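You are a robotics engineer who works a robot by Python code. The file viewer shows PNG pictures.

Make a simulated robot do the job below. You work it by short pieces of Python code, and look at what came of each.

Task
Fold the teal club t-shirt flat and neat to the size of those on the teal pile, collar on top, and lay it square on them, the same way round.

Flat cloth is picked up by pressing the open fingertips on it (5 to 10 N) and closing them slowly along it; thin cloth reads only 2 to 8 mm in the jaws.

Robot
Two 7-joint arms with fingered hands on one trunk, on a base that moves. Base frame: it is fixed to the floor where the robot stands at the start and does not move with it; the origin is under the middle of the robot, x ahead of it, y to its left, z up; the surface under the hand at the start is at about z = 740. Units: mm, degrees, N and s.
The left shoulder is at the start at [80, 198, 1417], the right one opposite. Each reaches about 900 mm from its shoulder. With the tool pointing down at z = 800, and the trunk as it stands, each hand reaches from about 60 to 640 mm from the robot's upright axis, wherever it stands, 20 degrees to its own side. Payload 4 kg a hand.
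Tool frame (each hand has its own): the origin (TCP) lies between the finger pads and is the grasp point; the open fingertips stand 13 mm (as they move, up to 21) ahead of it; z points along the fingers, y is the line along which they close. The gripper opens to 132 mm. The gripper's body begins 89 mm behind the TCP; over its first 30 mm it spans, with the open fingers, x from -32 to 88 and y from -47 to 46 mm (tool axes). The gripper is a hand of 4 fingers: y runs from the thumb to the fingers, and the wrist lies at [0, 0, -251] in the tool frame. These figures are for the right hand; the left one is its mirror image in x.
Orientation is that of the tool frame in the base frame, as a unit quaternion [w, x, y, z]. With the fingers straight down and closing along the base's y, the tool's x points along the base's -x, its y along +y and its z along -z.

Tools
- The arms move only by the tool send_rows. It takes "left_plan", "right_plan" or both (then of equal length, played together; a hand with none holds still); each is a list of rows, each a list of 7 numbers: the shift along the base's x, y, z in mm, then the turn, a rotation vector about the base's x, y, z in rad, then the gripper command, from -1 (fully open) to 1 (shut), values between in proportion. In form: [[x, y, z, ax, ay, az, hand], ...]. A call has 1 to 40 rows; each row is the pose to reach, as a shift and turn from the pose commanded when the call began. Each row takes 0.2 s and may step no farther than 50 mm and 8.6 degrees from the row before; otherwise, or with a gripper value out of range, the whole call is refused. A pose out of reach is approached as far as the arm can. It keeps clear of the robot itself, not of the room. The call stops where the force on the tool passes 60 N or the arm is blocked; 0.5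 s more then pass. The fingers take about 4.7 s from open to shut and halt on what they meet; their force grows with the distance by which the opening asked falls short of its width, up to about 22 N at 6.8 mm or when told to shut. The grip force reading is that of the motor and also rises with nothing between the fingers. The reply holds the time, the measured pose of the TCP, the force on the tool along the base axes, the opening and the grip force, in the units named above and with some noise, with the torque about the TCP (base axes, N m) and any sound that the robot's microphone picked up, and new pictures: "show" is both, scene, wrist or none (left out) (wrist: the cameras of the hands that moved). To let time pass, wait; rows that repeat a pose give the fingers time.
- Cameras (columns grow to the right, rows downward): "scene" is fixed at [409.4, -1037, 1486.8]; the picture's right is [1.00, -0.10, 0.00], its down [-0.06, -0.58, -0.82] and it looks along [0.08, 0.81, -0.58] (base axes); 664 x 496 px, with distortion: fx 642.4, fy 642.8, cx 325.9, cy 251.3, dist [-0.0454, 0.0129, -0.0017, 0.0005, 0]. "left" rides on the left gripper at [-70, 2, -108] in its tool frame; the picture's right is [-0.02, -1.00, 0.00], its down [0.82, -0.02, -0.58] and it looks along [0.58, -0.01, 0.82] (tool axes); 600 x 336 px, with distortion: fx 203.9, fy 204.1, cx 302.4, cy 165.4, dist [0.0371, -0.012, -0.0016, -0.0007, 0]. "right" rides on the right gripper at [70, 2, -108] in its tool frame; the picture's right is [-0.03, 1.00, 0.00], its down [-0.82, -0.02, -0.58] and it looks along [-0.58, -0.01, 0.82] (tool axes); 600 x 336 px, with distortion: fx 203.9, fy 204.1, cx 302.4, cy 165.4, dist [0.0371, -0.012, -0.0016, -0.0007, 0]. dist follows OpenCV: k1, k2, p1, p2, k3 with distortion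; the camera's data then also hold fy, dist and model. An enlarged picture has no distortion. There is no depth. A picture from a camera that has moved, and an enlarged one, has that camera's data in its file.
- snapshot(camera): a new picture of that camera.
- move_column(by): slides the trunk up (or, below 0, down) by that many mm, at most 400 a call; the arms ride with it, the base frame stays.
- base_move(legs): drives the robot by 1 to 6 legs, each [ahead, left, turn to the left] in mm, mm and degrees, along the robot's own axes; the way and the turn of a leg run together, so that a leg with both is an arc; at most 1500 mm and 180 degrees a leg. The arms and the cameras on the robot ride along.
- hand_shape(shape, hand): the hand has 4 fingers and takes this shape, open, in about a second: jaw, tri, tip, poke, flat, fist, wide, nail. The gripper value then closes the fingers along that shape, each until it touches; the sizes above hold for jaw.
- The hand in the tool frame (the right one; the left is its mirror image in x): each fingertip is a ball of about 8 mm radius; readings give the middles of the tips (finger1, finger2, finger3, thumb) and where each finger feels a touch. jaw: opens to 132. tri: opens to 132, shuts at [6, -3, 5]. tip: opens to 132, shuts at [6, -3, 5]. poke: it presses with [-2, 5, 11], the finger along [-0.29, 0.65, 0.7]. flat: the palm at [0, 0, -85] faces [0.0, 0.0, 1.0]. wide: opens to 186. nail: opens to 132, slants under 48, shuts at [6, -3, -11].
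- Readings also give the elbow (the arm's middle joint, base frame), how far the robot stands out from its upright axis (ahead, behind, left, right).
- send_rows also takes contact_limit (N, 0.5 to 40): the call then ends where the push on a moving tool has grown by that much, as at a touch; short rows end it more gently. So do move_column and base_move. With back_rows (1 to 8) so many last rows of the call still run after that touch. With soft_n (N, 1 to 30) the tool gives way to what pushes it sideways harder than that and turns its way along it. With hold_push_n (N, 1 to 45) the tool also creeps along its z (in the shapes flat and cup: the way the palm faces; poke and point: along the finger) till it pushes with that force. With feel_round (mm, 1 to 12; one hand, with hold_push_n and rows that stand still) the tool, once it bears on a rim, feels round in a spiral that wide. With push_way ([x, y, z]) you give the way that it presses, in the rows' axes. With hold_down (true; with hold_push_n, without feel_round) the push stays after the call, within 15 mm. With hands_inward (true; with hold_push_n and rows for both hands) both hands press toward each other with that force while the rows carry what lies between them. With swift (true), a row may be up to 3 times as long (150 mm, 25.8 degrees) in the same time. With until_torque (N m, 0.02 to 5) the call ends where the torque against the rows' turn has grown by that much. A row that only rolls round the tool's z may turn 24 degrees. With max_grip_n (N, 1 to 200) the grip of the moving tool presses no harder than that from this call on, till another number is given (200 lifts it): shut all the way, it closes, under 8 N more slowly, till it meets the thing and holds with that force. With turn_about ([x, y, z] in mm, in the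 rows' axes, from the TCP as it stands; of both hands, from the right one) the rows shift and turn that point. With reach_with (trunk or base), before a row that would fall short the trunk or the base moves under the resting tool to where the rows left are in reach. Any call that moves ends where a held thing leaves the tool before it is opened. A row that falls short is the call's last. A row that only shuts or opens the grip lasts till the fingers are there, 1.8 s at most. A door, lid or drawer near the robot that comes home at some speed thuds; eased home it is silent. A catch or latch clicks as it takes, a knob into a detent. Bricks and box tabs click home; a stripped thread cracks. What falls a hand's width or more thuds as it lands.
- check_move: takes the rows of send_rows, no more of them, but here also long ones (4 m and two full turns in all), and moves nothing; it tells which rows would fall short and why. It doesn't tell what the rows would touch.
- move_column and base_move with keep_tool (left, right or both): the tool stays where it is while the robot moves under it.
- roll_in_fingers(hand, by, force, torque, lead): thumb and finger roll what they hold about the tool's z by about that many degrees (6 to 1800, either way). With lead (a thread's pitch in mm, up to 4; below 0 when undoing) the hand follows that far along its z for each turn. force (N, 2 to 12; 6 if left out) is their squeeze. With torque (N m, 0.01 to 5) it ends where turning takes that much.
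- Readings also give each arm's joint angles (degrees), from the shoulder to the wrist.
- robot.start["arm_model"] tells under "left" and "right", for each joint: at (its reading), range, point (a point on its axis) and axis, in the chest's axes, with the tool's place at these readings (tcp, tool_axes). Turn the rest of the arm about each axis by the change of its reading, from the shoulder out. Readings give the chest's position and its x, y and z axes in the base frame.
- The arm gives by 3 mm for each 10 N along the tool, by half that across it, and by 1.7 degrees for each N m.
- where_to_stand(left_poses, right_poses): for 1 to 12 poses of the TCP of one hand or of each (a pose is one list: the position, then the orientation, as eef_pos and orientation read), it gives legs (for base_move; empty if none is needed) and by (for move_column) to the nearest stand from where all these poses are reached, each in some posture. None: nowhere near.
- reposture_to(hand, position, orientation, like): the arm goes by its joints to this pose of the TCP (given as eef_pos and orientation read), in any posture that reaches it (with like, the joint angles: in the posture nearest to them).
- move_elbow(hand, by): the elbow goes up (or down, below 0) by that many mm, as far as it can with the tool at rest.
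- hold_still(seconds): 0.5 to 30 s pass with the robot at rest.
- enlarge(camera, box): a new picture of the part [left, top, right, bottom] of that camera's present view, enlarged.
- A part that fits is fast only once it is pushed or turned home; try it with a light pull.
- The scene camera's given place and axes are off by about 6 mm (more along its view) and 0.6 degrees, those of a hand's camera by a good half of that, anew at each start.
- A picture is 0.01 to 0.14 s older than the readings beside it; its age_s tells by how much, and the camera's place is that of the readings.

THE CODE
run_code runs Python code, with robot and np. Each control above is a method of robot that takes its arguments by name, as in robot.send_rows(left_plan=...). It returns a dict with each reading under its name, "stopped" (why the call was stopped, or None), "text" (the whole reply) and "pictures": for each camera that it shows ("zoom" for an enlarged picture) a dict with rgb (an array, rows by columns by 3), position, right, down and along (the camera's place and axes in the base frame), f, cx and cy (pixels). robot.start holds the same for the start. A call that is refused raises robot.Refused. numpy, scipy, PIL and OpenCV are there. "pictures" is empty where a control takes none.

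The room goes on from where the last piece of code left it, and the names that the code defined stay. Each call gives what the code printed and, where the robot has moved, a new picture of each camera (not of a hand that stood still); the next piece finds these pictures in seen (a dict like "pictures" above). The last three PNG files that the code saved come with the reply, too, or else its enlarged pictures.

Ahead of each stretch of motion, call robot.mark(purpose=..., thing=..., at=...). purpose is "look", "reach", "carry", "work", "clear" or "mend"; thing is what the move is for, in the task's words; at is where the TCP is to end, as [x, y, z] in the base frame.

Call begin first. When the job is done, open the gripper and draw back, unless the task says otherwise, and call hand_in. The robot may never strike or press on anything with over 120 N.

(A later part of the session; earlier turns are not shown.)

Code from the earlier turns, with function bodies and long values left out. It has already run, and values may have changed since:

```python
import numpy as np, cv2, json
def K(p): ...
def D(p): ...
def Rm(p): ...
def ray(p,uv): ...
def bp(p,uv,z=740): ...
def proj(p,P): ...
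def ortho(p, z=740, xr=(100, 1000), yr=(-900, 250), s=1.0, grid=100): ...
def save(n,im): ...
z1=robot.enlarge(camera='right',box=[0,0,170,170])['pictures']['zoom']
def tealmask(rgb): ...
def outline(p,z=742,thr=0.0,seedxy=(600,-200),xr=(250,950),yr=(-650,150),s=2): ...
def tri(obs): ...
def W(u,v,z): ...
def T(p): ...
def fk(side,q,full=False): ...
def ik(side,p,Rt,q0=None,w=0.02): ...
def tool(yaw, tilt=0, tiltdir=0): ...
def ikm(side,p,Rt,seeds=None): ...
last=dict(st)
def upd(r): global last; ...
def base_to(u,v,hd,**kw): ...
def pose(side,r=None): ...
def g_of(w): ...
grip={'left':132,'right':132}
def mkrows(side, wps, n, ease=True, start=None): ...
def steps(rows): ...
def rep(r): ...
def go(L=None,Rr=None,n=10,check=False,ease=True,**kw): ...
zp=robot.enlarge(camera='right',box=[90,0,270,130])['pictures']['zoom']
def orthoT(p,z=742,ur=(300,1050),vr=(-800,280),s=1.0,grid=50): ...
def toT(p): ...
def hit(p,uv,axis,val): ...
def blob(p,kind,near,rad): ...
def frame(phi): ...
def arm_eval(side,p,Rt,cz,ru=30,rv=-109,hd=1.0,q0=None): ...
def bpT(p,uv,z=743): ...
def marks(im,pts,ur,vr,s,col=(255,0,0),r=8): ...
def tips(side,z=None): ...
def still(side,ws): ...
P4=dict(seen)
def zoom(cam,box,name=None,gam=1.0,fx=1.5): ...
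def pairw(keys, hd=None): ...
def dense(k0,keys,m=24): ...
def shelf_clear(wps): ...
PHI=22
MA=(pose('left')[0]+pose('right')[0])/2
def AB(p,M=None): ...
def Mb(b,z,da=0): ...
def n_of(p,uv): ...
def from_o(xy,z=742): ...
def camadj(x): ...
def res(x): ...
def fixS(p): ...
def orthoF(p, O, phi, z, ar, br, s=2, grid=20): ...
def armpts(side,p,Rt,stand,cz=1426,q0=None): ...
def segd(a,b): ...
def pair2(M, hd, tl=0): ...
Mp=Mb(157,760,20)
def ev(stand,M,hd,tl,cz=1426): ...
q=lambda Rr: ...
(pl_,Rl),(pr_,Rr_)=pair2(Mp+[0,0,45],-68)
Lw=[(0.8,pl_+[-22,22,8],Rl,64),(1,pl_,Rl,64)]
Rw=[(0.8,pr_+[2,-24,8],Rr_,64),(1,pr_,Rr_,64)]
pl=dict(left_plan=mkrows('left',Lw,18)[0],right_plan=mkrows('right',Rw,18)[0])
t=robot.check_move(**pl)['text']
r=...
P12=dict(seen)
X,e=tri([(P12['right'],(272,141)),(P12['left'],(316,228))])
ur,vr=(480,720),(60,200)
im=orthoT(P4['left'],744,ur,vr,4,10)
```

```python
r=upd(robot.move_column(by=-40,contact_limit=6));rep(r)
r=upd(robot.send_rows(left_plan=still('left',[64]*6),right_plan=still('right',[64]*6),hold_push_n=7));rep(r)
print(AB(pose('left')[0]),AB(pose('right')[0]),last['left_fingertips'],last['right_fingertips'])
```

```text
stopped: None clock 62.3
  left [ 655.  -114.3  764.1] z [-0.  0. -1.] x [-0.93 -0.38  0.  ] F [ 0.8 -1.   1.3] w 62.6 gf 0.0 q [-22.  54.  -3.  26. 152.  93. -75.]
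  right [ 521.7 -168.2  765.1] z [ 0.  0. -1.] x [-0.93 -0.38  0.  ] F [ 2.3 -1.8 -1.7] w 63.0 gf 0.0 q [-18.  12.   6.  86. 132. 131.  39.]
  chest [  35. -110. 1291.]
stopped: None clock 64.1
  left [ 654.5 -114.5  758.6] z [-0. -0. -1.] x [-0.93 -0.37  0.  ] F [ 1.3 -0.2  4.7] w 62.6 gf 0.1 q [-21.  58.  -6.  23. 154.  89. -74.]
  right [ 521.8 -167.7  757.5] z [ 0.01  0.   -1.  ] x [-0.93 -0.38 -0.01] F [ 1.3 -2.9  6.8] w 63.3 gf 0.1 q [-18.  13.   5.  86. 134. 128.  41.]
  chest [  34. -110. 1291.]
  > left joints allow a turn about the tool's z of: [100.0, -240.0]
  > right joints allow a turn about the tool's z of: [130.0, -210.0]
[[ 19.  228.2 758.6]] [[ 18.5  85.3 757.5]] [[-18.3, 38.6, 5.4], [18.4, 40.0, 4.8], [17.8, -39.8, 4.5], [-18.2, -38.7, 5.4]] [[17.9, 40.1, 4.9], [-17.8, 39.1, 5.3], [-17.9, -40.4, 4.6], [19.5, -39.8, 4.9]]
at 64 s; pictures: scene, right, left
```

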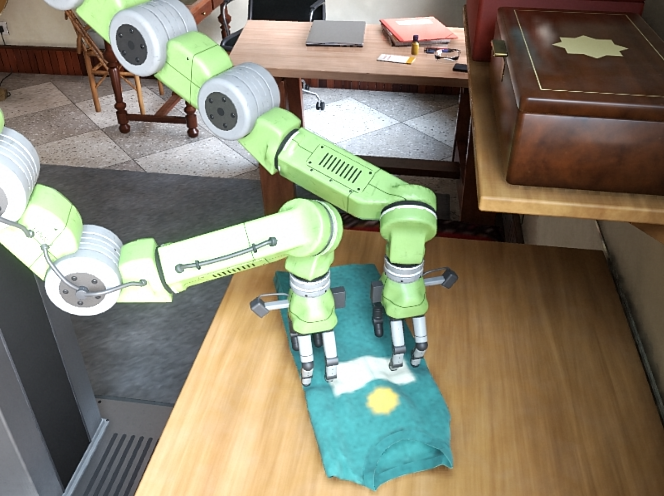

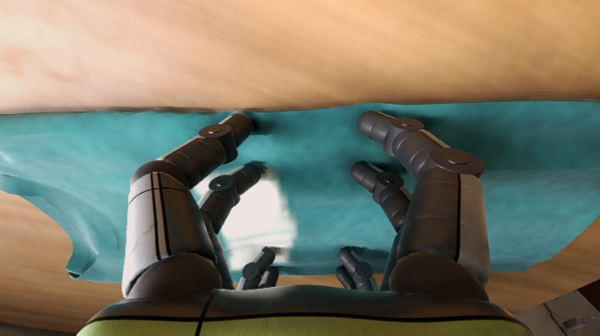

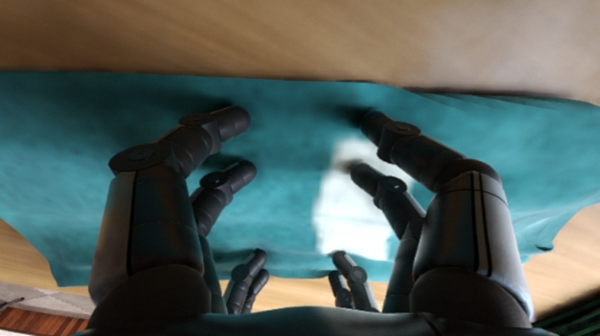

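```python
robot.mark(purpose='work',thing='teal club t-shirt, pinch the middle line',at=W(*pose('right')[0]).round().tolist())
ws=[64,64,64]+list(np.linspace(64,0,15)[1:])+[0]
r=upd(robot.send_rows(left_plan=still('left',ws),right_plan=still('right',ws),hold_push_n=8));rep(r)
grip.update(left=0,right=0)
print(AB(pose('left')[0]),AB(pose('right')[0]),last['left_fingertips'],last['right_fingertips'])
```

```text
stopped: None clock 72.1
  left [ 654.6 -114.8  755. ] z [-0. -0. -1.] x [-0.93 -0.37  0.  ] F [ 0.1 -0.7  7.6] w 15.4 gf 21.9 q [-21.  64. -12.  19. 156.  84. -72.]
  right [ 522.2 -167.6  754.8] z [ 0.01  0.   -1.  ] x [-0.93 -0.38 -0.01] F [ 1.4 -1.7  7.5] w 15.0 gf 22.3 q [-18.  13.   4.  85. 135. 127.  41.]
  chest [  34. -110. 1291.]
  > left joints allow a turn about the tool's z of: [100.0, -240.0]
  > right joints allow a turn about the tool's z of: [130.0, -210.0]
[[ 19.3 228.3 755. ]] [[ 18.6  85.7 754.8]] [[-17.3, 7.6, 1.3], [18.0, 10.5, 1.9], [17.9, -10.8, 2.6], [-19.2, -8.5, 3.3]] [[18.2, 6.9, 1.5], [-18.1, 11.4, 3.3], [-17.9, -9.6, 1.3], [19.4, -10.2, 3.5]]
at 72 s; pictures: scene, right, left
```

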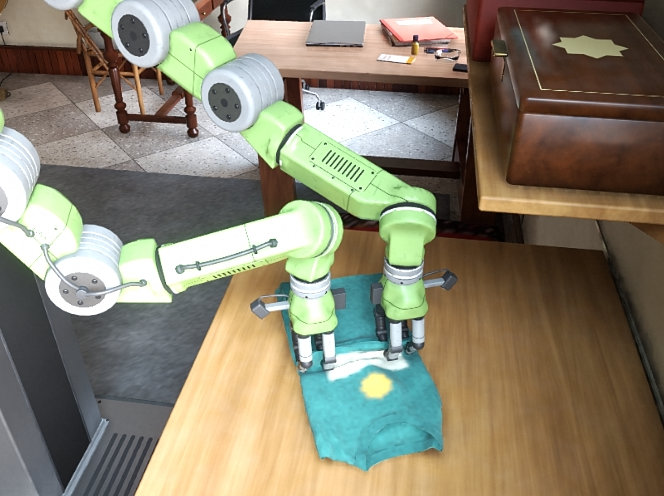

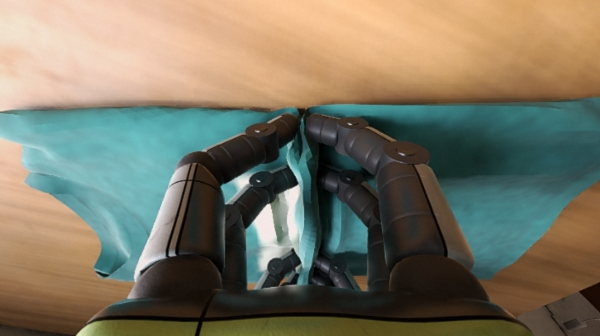

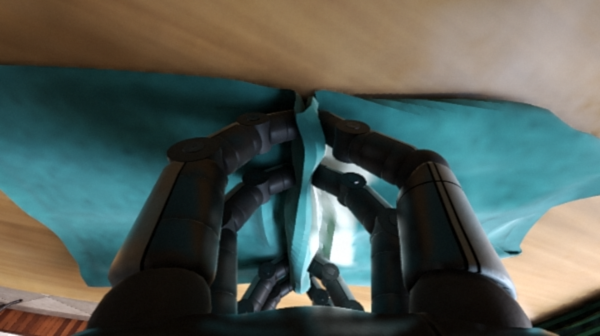

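```python
P13=dict(seen)
M2=(pose('left')[0]+pose('right')[0])/2;H2=np.linalg.norm(pose('left')[0]-pose('right')[0])/2+0.3;print(M2,H2)
def pairw2(keys):
    Lw=[];Rw=[]
    for t,M,hd,tl,g in keys:
        (a,Ra),(b,Rb)=pair2(M,hd,tl);Lw.append((t,a,Ra,g));Rw.append((t,b,Rb,g))
    return Lw,Rw
ks=[(0.13,M2+[0,-8,50],-68,0),(0.38,(588,-205,900),-64,8),(0.6,(596,-265,990),-52,17),(0.8,(606,-305,1035),-27,22),(1,(615,-325,1045),3,22)]
for k in ks: print(ev((30,-109,1),k[1],k[2],k[3],1291))
keys=dense((0,M2,-68,0),ks,30);Lw,Rw=pairw2(keys)
print(shelf_clear(Lw))
go(Lw,Rw,24,check=True)
```

```text
[ 588.43368599 -141.17067574  754.9       ] 71.5708390577801
e 0,0 gap 98 qL [-22.  48.   8.  31. 146. 106. -80.] qR [-16.   2.  31.  76. 126. 140.  32.]
e 0,0 gap 111 qL [-25.  40.  23.  41. 143. 121. -81.] qR [-13.  -9.  58.  71. 100. 161.   3.]
e 0,0 gap 132 qL [-28.  38.  31.  48. 142. 127. -68.] qR [ -7. -17.  79.  64.  92. 161. -20.]
e 0,0 gap 143 qL [-34.  34.  37.  55. 130. 131. -42.] qR [  4. -10.  73.  72. 104. 155. -48.]
e 0,0 gap 140 qL [-41.  36.  35.  54. 110. 140. -18.] qR [ 14.   3.  66.  65. 125. 150. -74.]
11
{'left_plan': (np.float64(26.2), 6.8), 'right_plan': (np.float64(29.6), 6.8)}
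every row is in reach
left fingertips at the last pose, as now bent (base frame): [[524.0, -382.0, 1036.0], [514.0, -417.0, 1035.0], [534.0, -421.0, 1043.0], [540.0, -385.0, 1041.0]]
right fingertips at the last pose, as now bent (base frame): [[487.0, -558.0, 1036.0], [491.0, -522.0, 1034.0], [510.0, -526.0, 1043.0], [502.0, -562.0, 1042.0]]
at 72 s; pictures: scene
```

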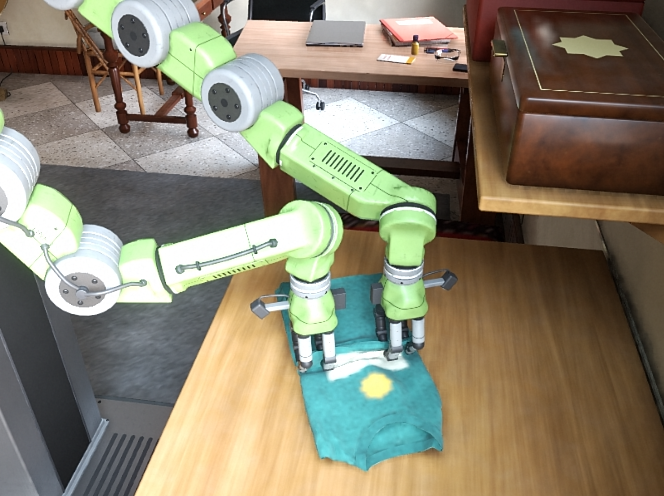

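```python
ks=[(0.13,M2+[-3,-8,50],-68,0),(0.38,(574,-210,900),-63,10),(0.6,(578,-272,988),-48,20),(0.8,(596,-310,1033),-25,23),(1,(615,-325,1045),3,22)]
for k in ks: print(ev((30,-109,1),k[1],k[2],k[3],1291))
keys=dense((0,M2,-68,0),ks,30);Lw,Rw=pairw2(keys)
pl=dict(left_plan=mkrows('left',Lw,25)[0],right_plan=mkrows('right',Rw,25)[0])
t=robot.check_move(**pl)['text'];print(t.split('\n')[0],[steps(v) for v in pl.values()],shelf_clear(Lw))
if 'every row is in reach' in t and shelf_clear(Lw)>=25:
    robot.mark(purpose='carry',thing='teal club t-shirt, to the teal pile',at=W(445,-730,800).round().tolist())
    r=go(Lw,Rw,25)
```

```text
e 0,0 gap 98 qL [-22.  46.  10.  32. 146. 107. -81.] qR [-17.   1.  31.  77. 126. 140.  32.]
e 0,0 gap 114 qL [-25.  33.  28.  46. 144. 123. -80.] qR [-14. -13.  59.  74.  98. 161.   1.]
e 0,0 gap 137 qL [-29.  29.  37.  55. 141. 128. -63.] qR [ -7. -20.  74.  76.  90. 161. -26.]
e 0,0 gap 143 qL [-35.  30.  39.  58. 129. 131. -40.] qR [  6. -12.  73.  76. 107. 153. -49.]
e 0,0 gap 140 qL [-41.  36.  35.  54. 110. 140. -18.] qR [ 14.   3.  66.  65. 125. 150. -74.]
every row is in reach [(np.float64(24.6), 5.7), (np.float64(28.6), 5.7)] 29
stopped: None clock 78.4
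  left [ 612.  -253.5 1040.3] z [ 0.38  0.02 -0.93] x [ 0.05 -1.    0.  ] F [ 1.4 -0.8  1. ] w 13.3 gf 21.9 q [-41.  43.  14.  72. 105. 146. -24.]
  right [ 618.  -397.1 1041. ] z [ 0.37  0.01 -0.93] x [ 0.05 -1.    0.  ] F [ 1.2 -1.7 -0.6] w 13.3 gf 21.9 q [ 14.  -3.  73.  61. 131. 141. -67.]
  chest [  35. -111. 1293.]
  > left joints allow a turn about the tool's z of: [170.0, -200.0]
  > right joints allow a turn about the tool's z of: [250.0, -110.0]
at 79 s; pictures: scene, right, left
```

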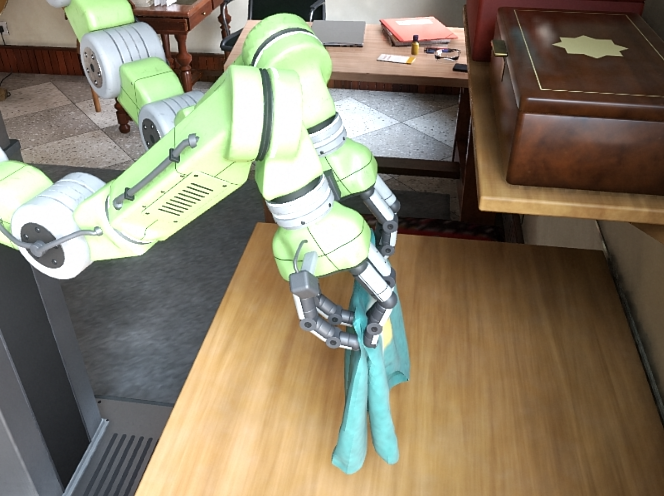

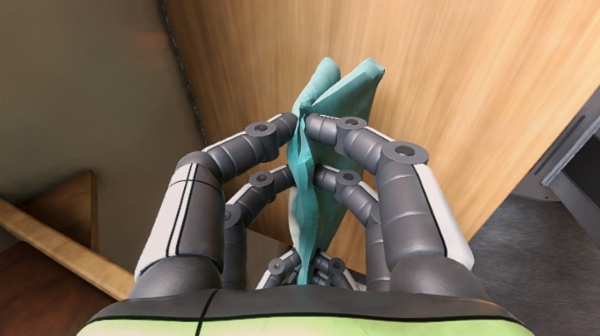

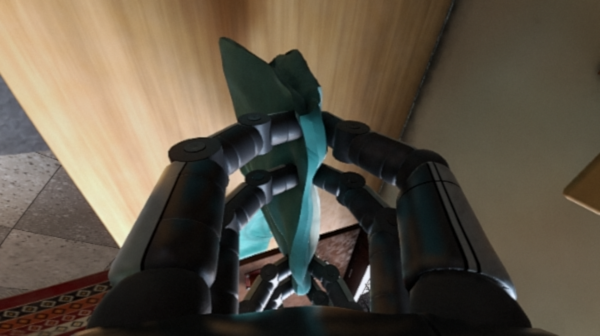

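```python
P14=dict(seen)
zE=fixS(zoom('scene',[290,270,450,490],'z1.png',0.8,fx=2));zEr=zoom('right',[260,40,420,160],'z2.png',fx=2);zEl=zoom('left',[200,20,360,150],'z3.png',0.55,fx=2)
print(pose('left')[0],pose('right')[0])
```

```text
[ 611.95517069 -253.48853833 1040.3       ] [ 618.04159474 -397.09827143 1041.        ]
at 79 s; pictures: z1.png, z2.png, z3.png
```

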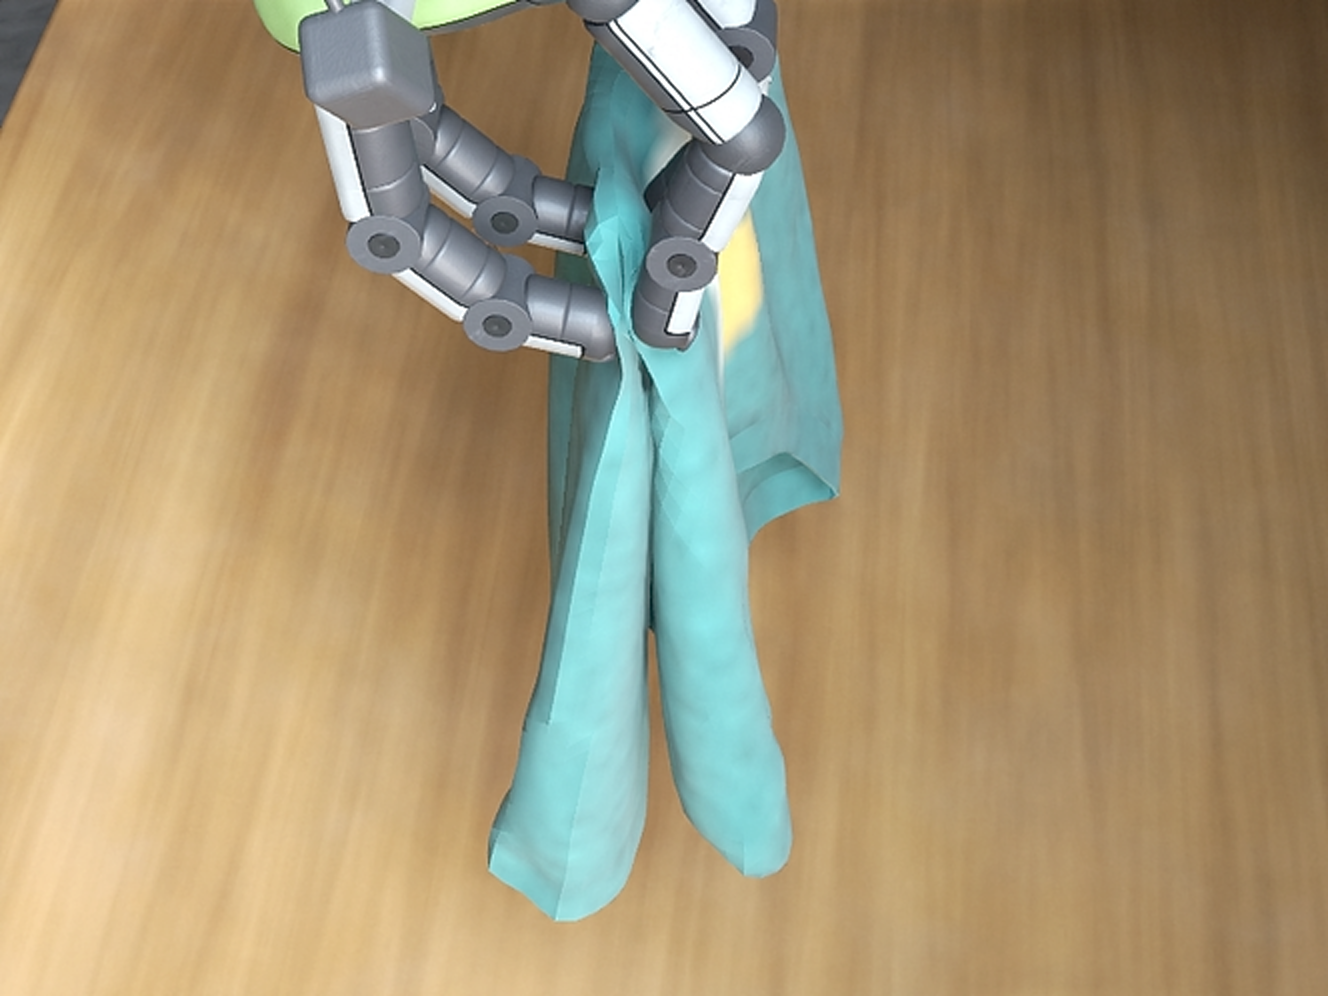

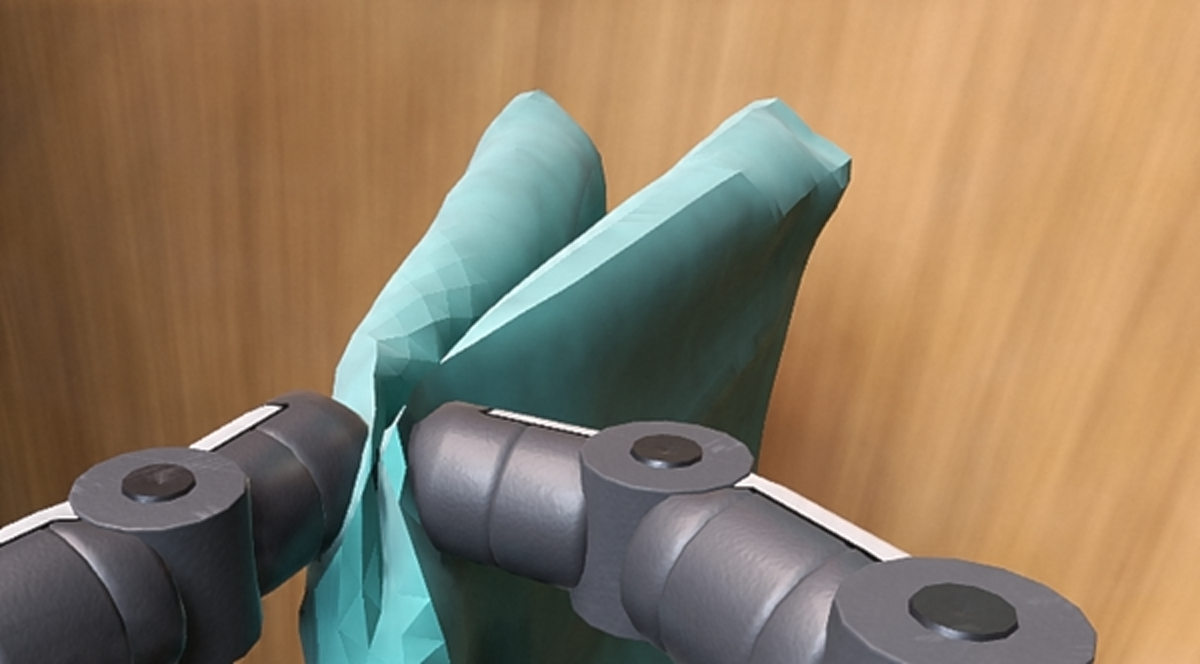

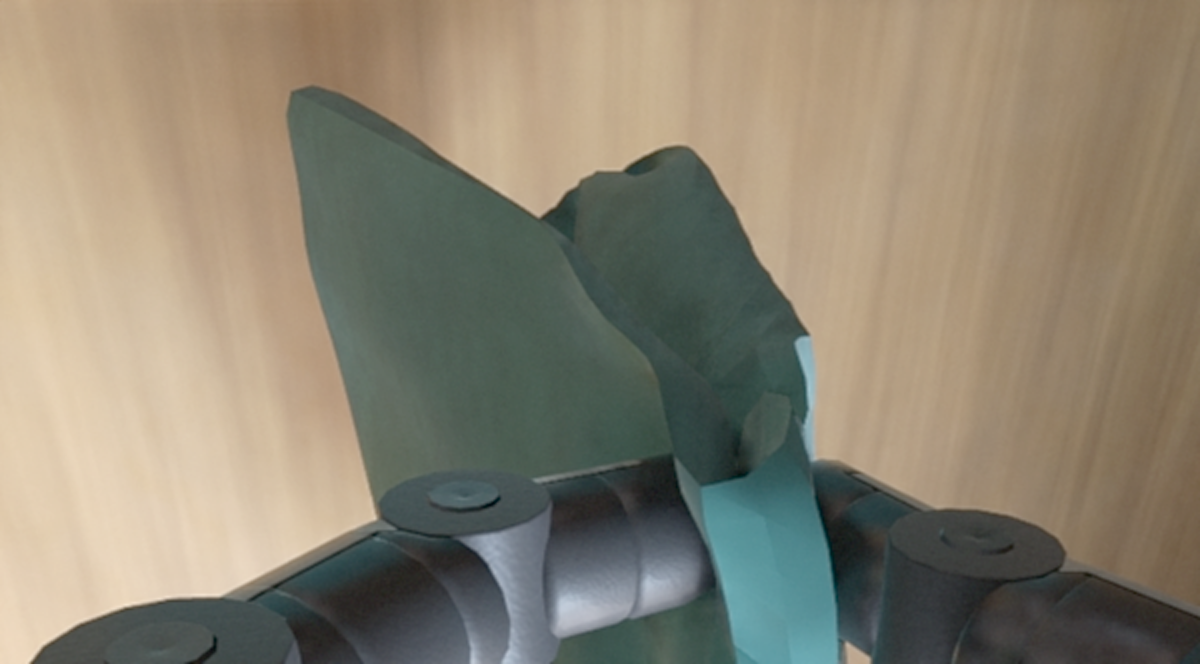

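```python
M3=(pose('left')[0]+pose('right')[0])/2
def rel(P,M=None,hd=2.5):
    f=np.array([np.cos(np.radians(hd)),np.sin(np.radians(hd)),0]);l=np.array([-f[1],f[0],0]);d=np.atleast_2d(P)-(M3 if M is None else M);return np.c_[d@f,d@l,d[:,2]].round(1)
for nm,a,b in [('hem R',(280,460),(387,49)),('hem R2',(245,433),(425,80)),('shoulder R',(377,438),(268,45))]:
    X,e=tri([(zE,a),(zEr,b)]);print(nm,rel(T(X)),e)
for z in [795,805,815]:
    print(z,'hem L',rel(bpT(zEl,[(150,46)],z)),'neck far',rel(bpT(zE,[(418,248)],z)),'shoulder L',rel(bpT(zEl,[(340,74)],z+70)))
print('pile corners')
print(bpT(zp,[(377,30),(484,284),(295,299),(104,66),(120,42)],766).round(),bpT(zp,[(351,307),(453,299)],766).round())
```

```text
hem R [[ -12.3  -98.8 -214.3]] [0.2, 0.2]
hem R2 [[ -32.1  -86.9 -210. ]] [0.4, 0.4]
shoulder R [[  37.5 -103.1 -183.4]] [0.0, 0.0]
795 hem L [[ -21.5  117.8 -245.7]] neck far [[  62.4   93.5 -245.7]] shoulder L [[  59.5  111.5 -175.7]]
805 hem L [[ -22.1  118.5 -235.7]] neck far [[  61.8   83.8 -235.7]] shoulder L [[  55.8  112.6 -165.7]]
815 hem L [[ -22.8  119.2 -225.7]] neck far [[  61.1   74.  -225.7]] shoulder L [[  52.   113.7 -155.7]]
pile corners
[[ 422. -570.  766.]
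 [ 634. -552.  766.]
 [ 647. -741.  766.]
 [ 437. -754.  766.]
 [ 424. -733.  766.]] [[ 660. -692.  766.]
 [ 652. -587.  766.]]
at 79 s; pictures: none, as the robot has not moved
```

```python
HP=4.2;fp=np.array([np.cos(np.radians(HP)),np.sin(np.radians(HP)),0]);lp=np.array([-fp[1],fp[0],0])
def Mq(u,z,dl=0):
    m=np.array([430,-662,0.])+(u-430)/fp[0]*fp+(dl-5)*lp;m[2]=z;return m
for stand in [(50,-440,1),(60,-460,-4)]:
    print(stand)
    for u,z,tl in [(692,968,20),(620,965,20),(556,944,20),(494,892,20),(453,828,22),(439,797,24),(400,810,20)]:
        print('  ',u,z,ev(stand,Mq(u,z),HP,tl,1293))
```

```text
(50, -440, 1)
   692 968 e 0,0 gap 140 qL [-37.  45.  20.  45. 128. 117.  -2.] qR [ 12.  16.  43.  63. 138. 130. -60.]
   620 965 e 0,0 gap 139 qL [-42.  29.  32.  58. 118. 131.  -8.] qR [ 14.  -1.  55.  74. 133. 139. -67.]
   556 944 e 0,0 gap 137 qL [-47.  17.  38.  66. 113. 136.  -7.] qR [ 17. -16.  59.  85. 134. 140. -71.]
   494 892 e 0,0 gap 133 qL [-53.   7.  37.  73. 114. 133.   1.] qR [ 22. -29.  52.  98. 141. 130. -69.]
   453 828 e 0,0 gap 127 qL [-59.   1.  33.  75. 119. 121.  16.] qR [ 26. -36.  43. 104. 154. 112. -64.]
   439 797 e 0,0 gap 123 qL [-62.  -1.  31.  74. 121. 114.  24.] qR [ 29. -38.  38. 105. 161. 102. -63.]
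   400 810 e 0,0 gap 119 qL [-64.  -3.  33.  78. 119. 123.  20.] qR [ 32. -44.  41. 109. 156. 110. -69.]
(60, -460, -4)
   692 968 e 0,0 gap 141 qL [-31.  33.  29.  54. 123. 126.  -9.] qR [  4.  17.  42.  63. 137. 130. -57.]
   620 965 e 0,0 gap 140 qL [-37.  19.  39.  65. 113. 138. -14.] qR [  6.  -1.  54.  74. 132. 138. -64.]
   556 944 e 0,0 gap 139 qL [-42.   8.  44.  72. 108. 142. -13.] qR [  8. -16.  58.  86. 132. 139. -67.]
   494 892 e 0,0 gap 137 qL [-49.  -2.  41.  80. 110. 137.  -2.] qR [ 11. -28.  52.  99. 140. 130. -64.]
   453 828 e 0,0 gap 133 qL [-55.  -7.  36.  82. 117. 124.  15.] qR [ 15. -37.  43. 105. 153. 110. -57.]
   439 797 e 0,0 gap 130 qL [-58.  -9.  33.  82. 119. 117.  23.] qR [ 17. -40.  39. 105. 160.  99. -55.]
   400 810 e 0,0 gap 128 qL [-61. -11.  35.  85. 116. 127.  20.] qR [ 20. -44.  40. 110. 155. 108. -61.]
at 79 s; pictures: none, as the robot has not moved
```

```python
r=base_to(52,-440,1);rep(r)
```

```text
stopped: None clock 81.7
  left [ 635.6 -574.8 1041. ] z [ 0.38  0.02 -0.93] x [ 0.06 -1.    0.  ] F [ 1.6 -1.3  0. ] w 13.3 gf 22.1 q [-41.  43.  14.  73. 105. 147. -24.]
  right [ 643.3 -717.9 1041.3] z [ 0.37  0.01 -0.93] x [ 0.05 -1.    0.01] F [ 1.2 -2.5 -1.2] w 13.3 gf 22.1 q [ 14.  -3.  73.  61. 131. 141. -67.]
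  chest [  57. -438. 1293.]
at 82 s; pictures: scene, right, left
```

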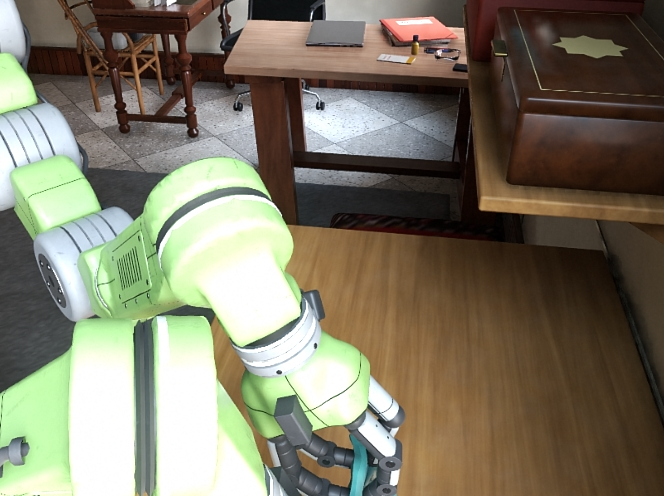

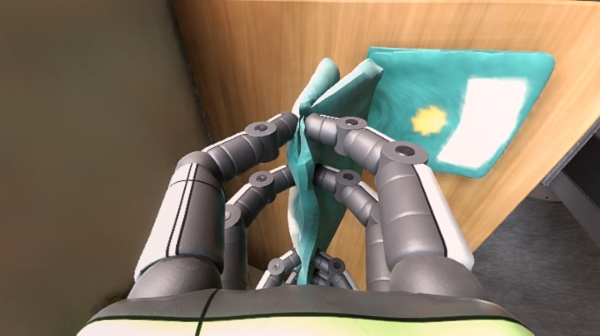

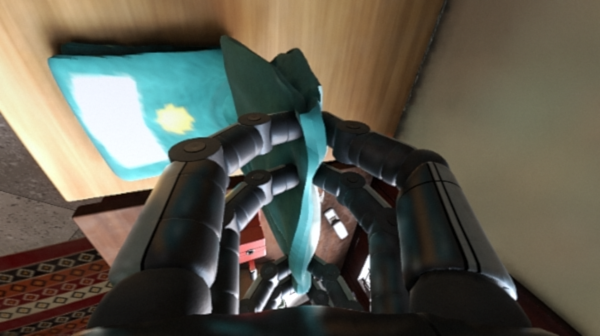

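```python
P15=dict(seen)
zFr=zoom('right',[340,20,580,200]);zFl=zoom('left',[30,20,280,200])
save('o1.png',orthoT(zFr,z=766,ur=(380,720),vr=(-820,-500),s=3,grid=20))
save('o2.png',orthoT(zFl,z=766,ur=(380,720),vr=(-820,-500),s=3,grid=20))
def suncen(p):
    f=p['rgb'].astype(float);m=((f[...,0]>200)&(f[...,1]>190)&(f[...,0]-f[...,2]>35)&(f[...,1]-f[...,2]>30)&(abs(f[...,0]-f[...,1])<28)).astype(np.uint8)
    tm=cv2.morphologyEx((tealmask(p['rgb'])>0.05).astype(np.uint8),cv2.MORPH_CLOSE,np.ones((91,91)))
    n,lab,stt,cen=cv2.connectedComponentsWithStats(m&tm);i=1+stt[1:,4].argmax();return cen[i]
X,e=tri([(zFr,suncen(zFr)),(zFl,suncen(zFl))]);print('sun',T(X),e)
X,e=tri([(zFr,suncen(zFr)),(zp,(328,191)),(z1,(59,168))]);print('sun',T(X),e)
print(T(zFr['position']),T(zFl['position']))
```

```text
sun [ 514.46426173 -654.66121755  765.15280474] [6.6, 6.6]
sun [ 520.28525636 -650.94670977  773.38683194] [12.5, 5.8, 7.0]
[ 605.69568046 -791.95188785 1140.1       ] [ 589.43500409 -509.22571219 1140.        ]
at 83 s; pictures: o1.png, o2.png
```

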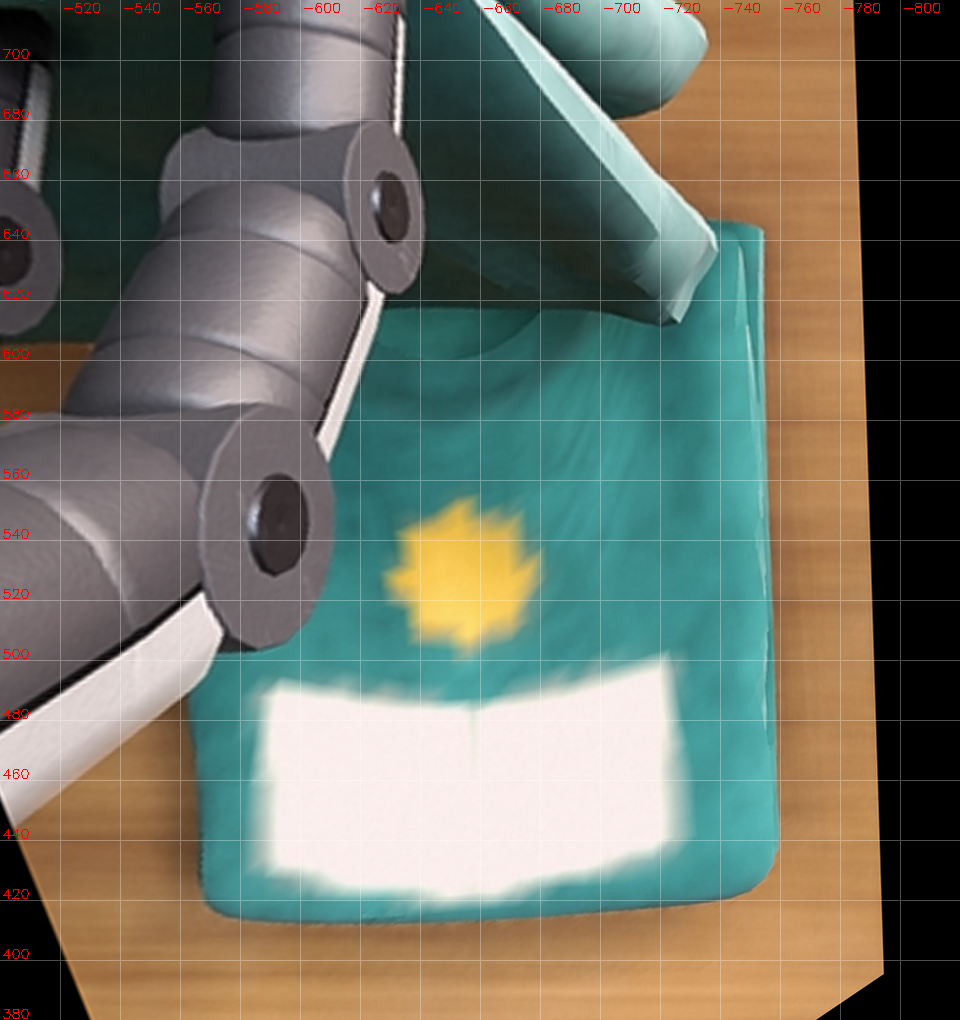

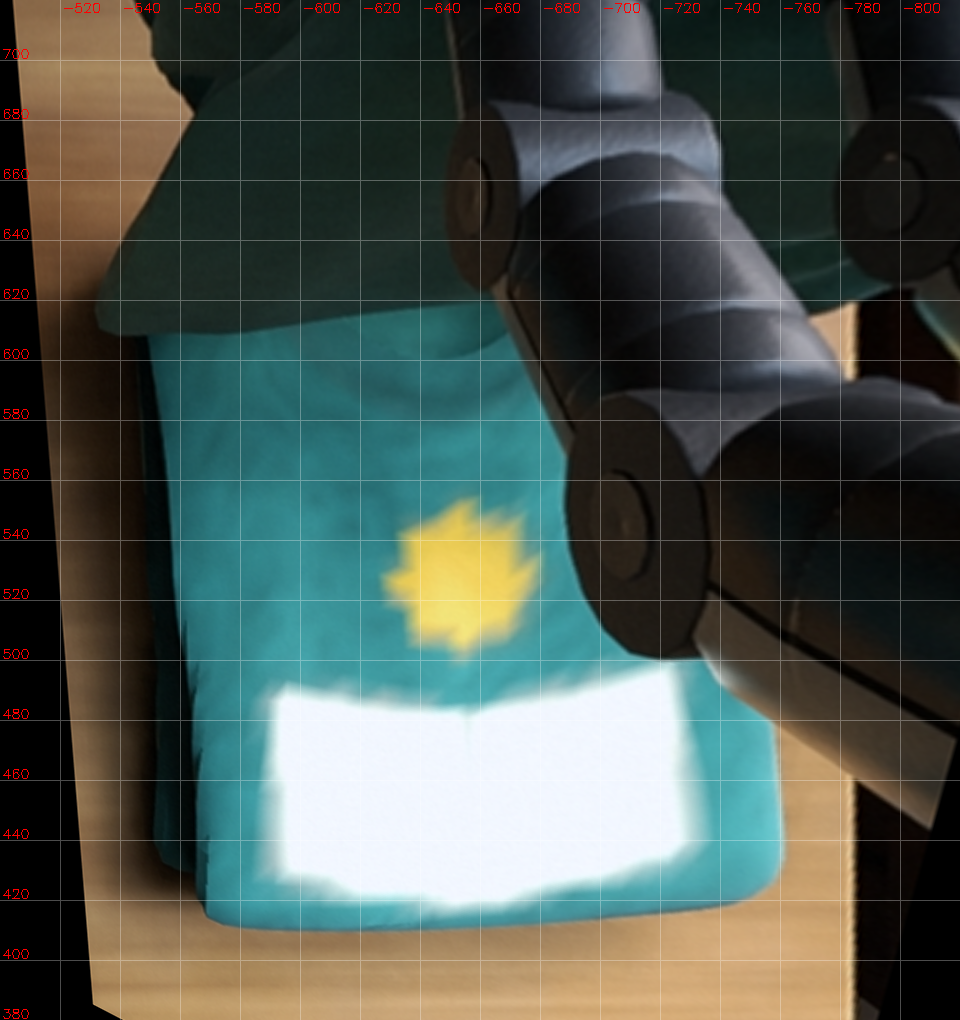

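```python
HP=3.1;fp=np.array([np.cos(np.radians(HP)),np.sin(np.radians(HP)),0]);lp=np.array([-fp[1],fp[0],0])
def Mq(u,z,dl=0):
    m=np.array([430,-662.3,0.])+(u-430)/fp[0]*fp+(dl-5)*lp;m[2]=z;return m
M4=(pose('left')[0]+pose('right')[0])/2
ks=[(0.25,Mq(680,1015),HP,21),(0.47,Mq(690,973),HP,20),(0.75,Mq(635,967),HP,20),(1,Mq(580,953),HP,20)]
keys=dense((0,M4,3,22),ks,30);Lw,Rw=pairw2(keys)
pl=dict(left_plan=mkrows('left',Lw,20)[0],right_plan=mkrows('right',Rw,20)[0])
t=robot.check_move(**pl)['text'];print(t.split('\n')[0],[steps(v) for v in pl.values()])
if 'every row is in reach' in t:
    r=go(Lw,Rw,20)
```

```text
every row is in reach [(np.float64(15.6), 0.4), (np.float64(15.6), 0.3)]
stopped: None clock 87.7
  left [ 576.3 -589.8  952.6] z [ 0.34  0.02 -0.94] x [ 0.05 -1.   -0.  ] F [ 2.  -0.9  0.1] w 13.3 gf 22.2 q [-46.  32.  11.  80. 110. 140. -13.]
  right [ 583.9 -733.1  952.3] z [ 0.34  0.02 -0.94] x [ 0.05 -1.   -0.01] F [ 2.1 -2.  -1.7] w 12.9 gf 21.8 q [ 18. -18.  66.  76. 138. 133. -65.]
  chest [  57. -440. 1293.]
  > left joints allow a turn about the tool's z of: [170.0, -190.0]
  > right joints allow a turn about the tool's z of: [260.0, -110.0]
at 88 s; pictures: scene, right, left
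```

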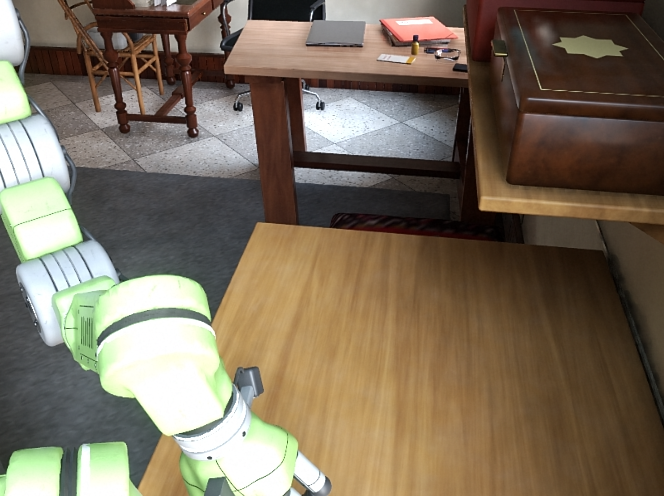

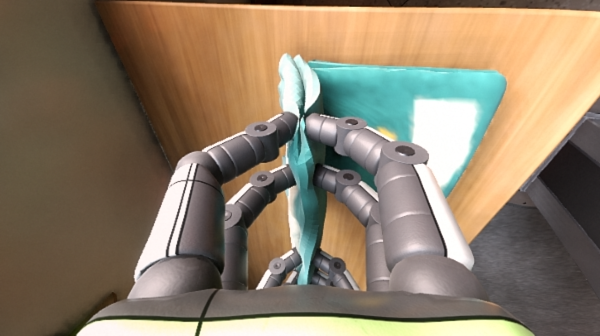

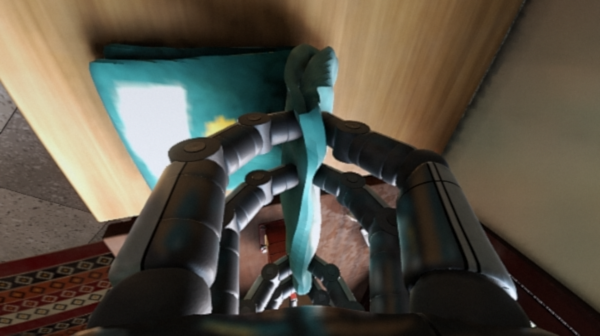

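```python
P16=dict(seen)
zGr=zoom('right',[250,35,390,150],'z1.png',fx=2);zGl=zoom('left',[220,25,370,140],'z2.png',0.55,fx=2)
a=orthoT(P16['right'],z=766,ur=(380,720),vr=(-820,-500),s=2.5,grid=20);b=orthoT(P16['left'],z=766,ur=(380,720),vr=(-820,-500),s=2.5,grid=20)
save('o1.png',np.hstack([(255*(b/255.)**0.7).astype(np.uint8),a]))
```

```text
at 88 s; pictures: z1.png, z2.png, o1.png
```

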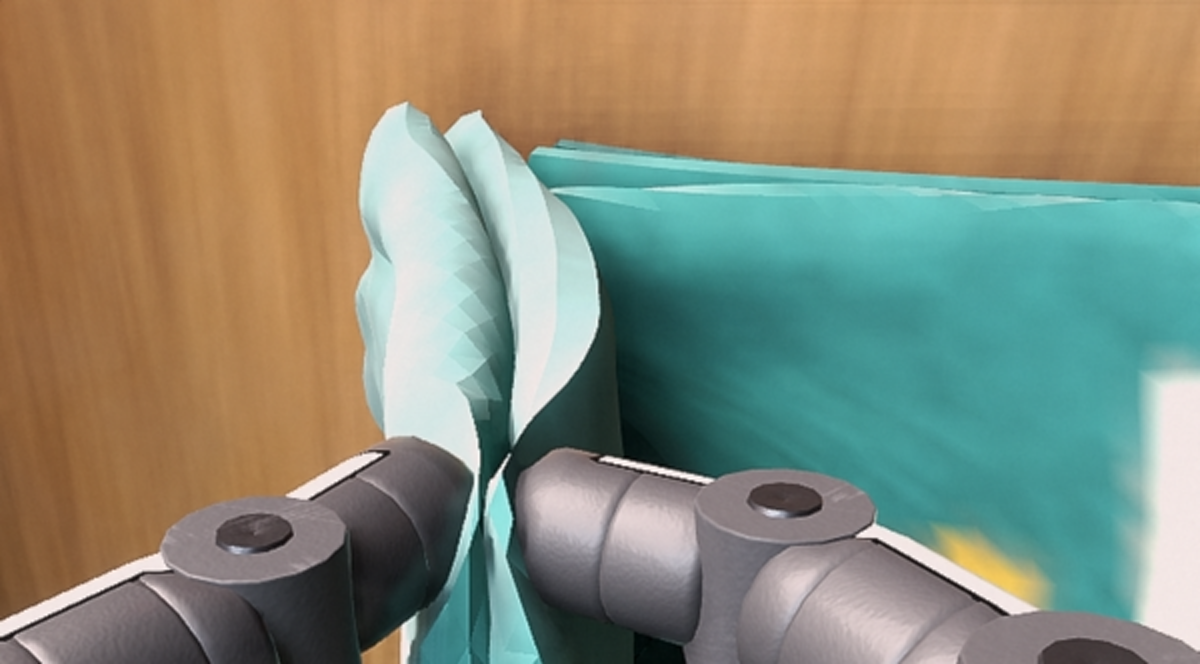

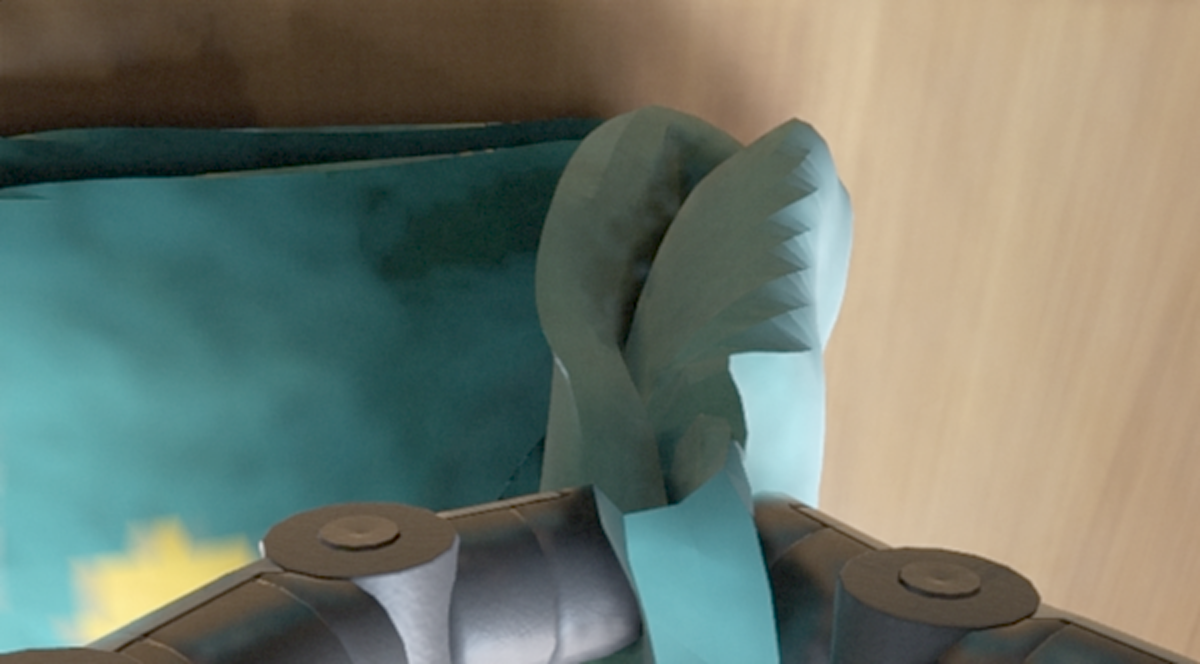

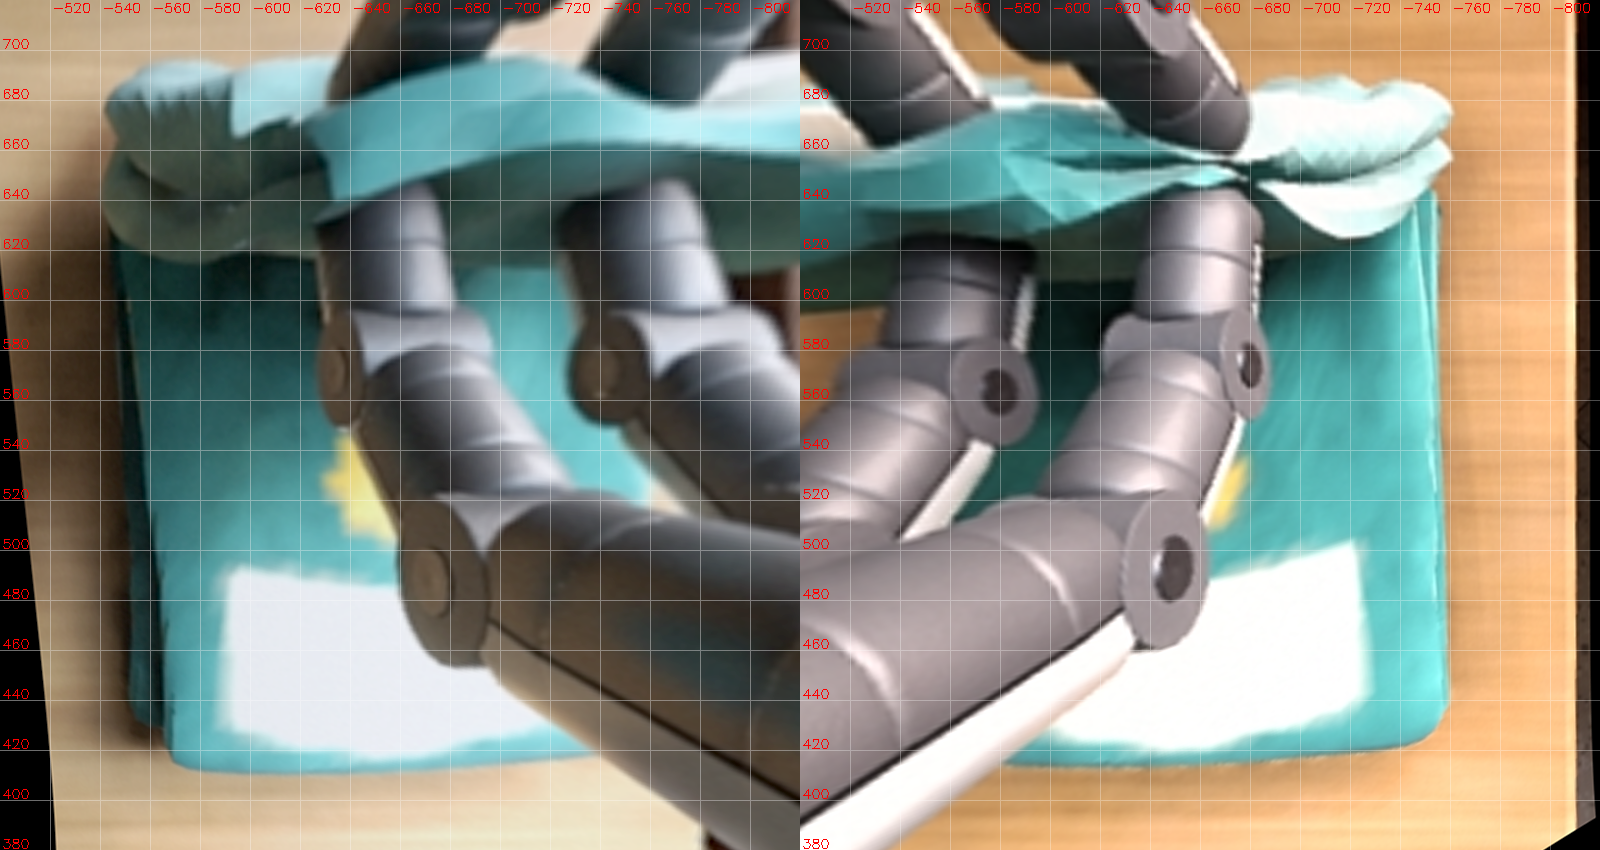

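```python
M5=(pose('left')[0]+pose('right')[0])/2
ks=[(0.25,Mq(538,931),HP,20),(0.55,Mq(490,886),HP,21),(0.82,Mq(459,834),HP,22),(1,Mq(446,803),HP,23)]
keys=dense((0,M5,HP,20),ks,30);Lw,Rw=pairw2(keys)
pl=dict(left_plan=mkrows('left',Lw,16)[0],right_plan=mkrows('right',Rw,16)[0])
t=robot.check_move(**pl)['text'];print(t.split('\n')[0],[steps(v) for v in pl.values()])
if 'every row is in reach' in t:
    r=go(Lw,Rw,16)
```

```text
every row is in reach [(np.float64(17.7), 0.3), (np.float64(17.7), 0.4)]
stopped: None clock 91.8
  left [ 442.5 -595.1  804.4] z [ 0.39  0.02 -0.92] x [ 0.06 -1.    0.  ] F [2.9 0.  3.3] w 13.3 gf 22.5 q [-61.  12.   3.  92. 120. 118.  19.]
  right [ 449.9 -737.5  804.2] z [ 0.39  0.02 -0.92] x [ 0.05 -1.    0.  ] F [ 2.7 -0.3  0.7] w 12.9 gf 22.5 q [ 28. -40.  42. 102. 160. 101. -60.]
  chest [  55. -439. 1293.]
  > left joints allow a turn about the tool's z of: [190.0, -150.0]
  > right joints allow a turn about the tool's z of: [230.0, -60.0]
at 92 s; pictures: scene, right, left
```

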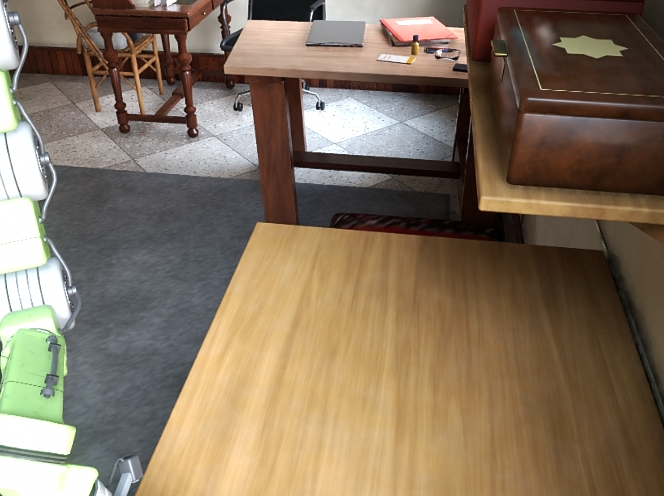

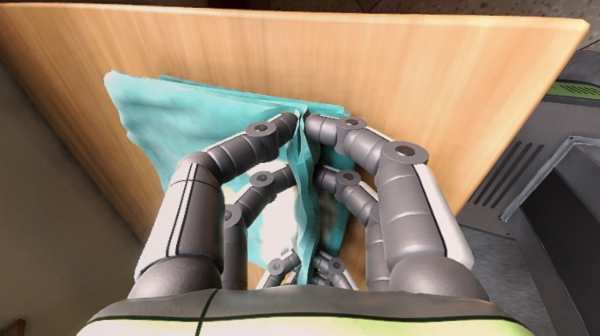

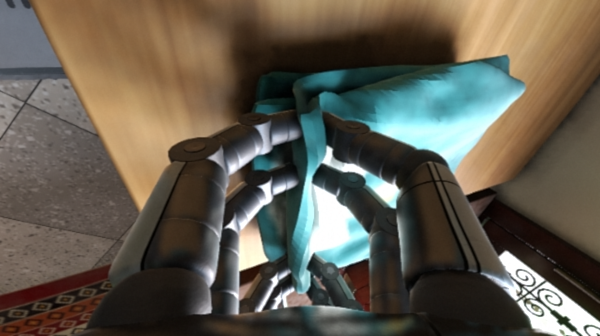

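```python
P17=dict(seen)
zHr=zoom('right',[90,55,370,210],'z1.png',fx=2);zHl=zoom('left',[240,35,540,205],'z2.png',0.6,fx=2)
a=orthoT(P17['right'],z=780,ur=(380,740),vr=(-820,-480),s=2.3,grid=20);b=orthoT(P17['left'],z=780,ur=(380,740),vr=(-820,-480),s=2.3,grid=20)
save('o1.png',np.hstack([(255*(b/255.)**0.7).astype(np.uint8),a]))
print(T(P17['left']['position']),T(P17['right']['position']))
for z in [765,775,785,795]:
    print(z,'R corner',bpT(P17['right'],[(106,73)],z).round(),'neck',bpT(P17['right'],[(128,136)],z).round(),'L hem',bpT(P17['left'],[(508,55)],z).round(),'L neck',bpT(P17['left'],[(526,85)],z).round())
```

```text
[ 394.01615475 -526.31147602  902.7       ] [ 410.25678251 -809.35324328  903.3       ]
765 R corner [[ 692. -751.  765.]] neck [[ 715. -671.  765.]] L hem [[ 683. -538.  765.]] L neck [[ 758. -569.  765.]]
775 R corner [[ 672. -755.  775.]] neck [[ 693. -681.  775.]] L hem [[ 662. -537.  775.]] L neck [[ 732. -566.  775.]]
785 R corner [[ 651. -760.  785.]] neck [[ 671. -691.  785.]] L hem [[ 641. -536.  785.]] L neck [[ 705. -563.  785.]]
795 R corner [[ 631. -764.  795.]] neck [[ 649. -701.  795.]] L hem [[ 620. -535.  795.]] L neck [[ 679. -560.  795.]]
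at 92 s; pictures: z1.png, z2.png, o1.png
```

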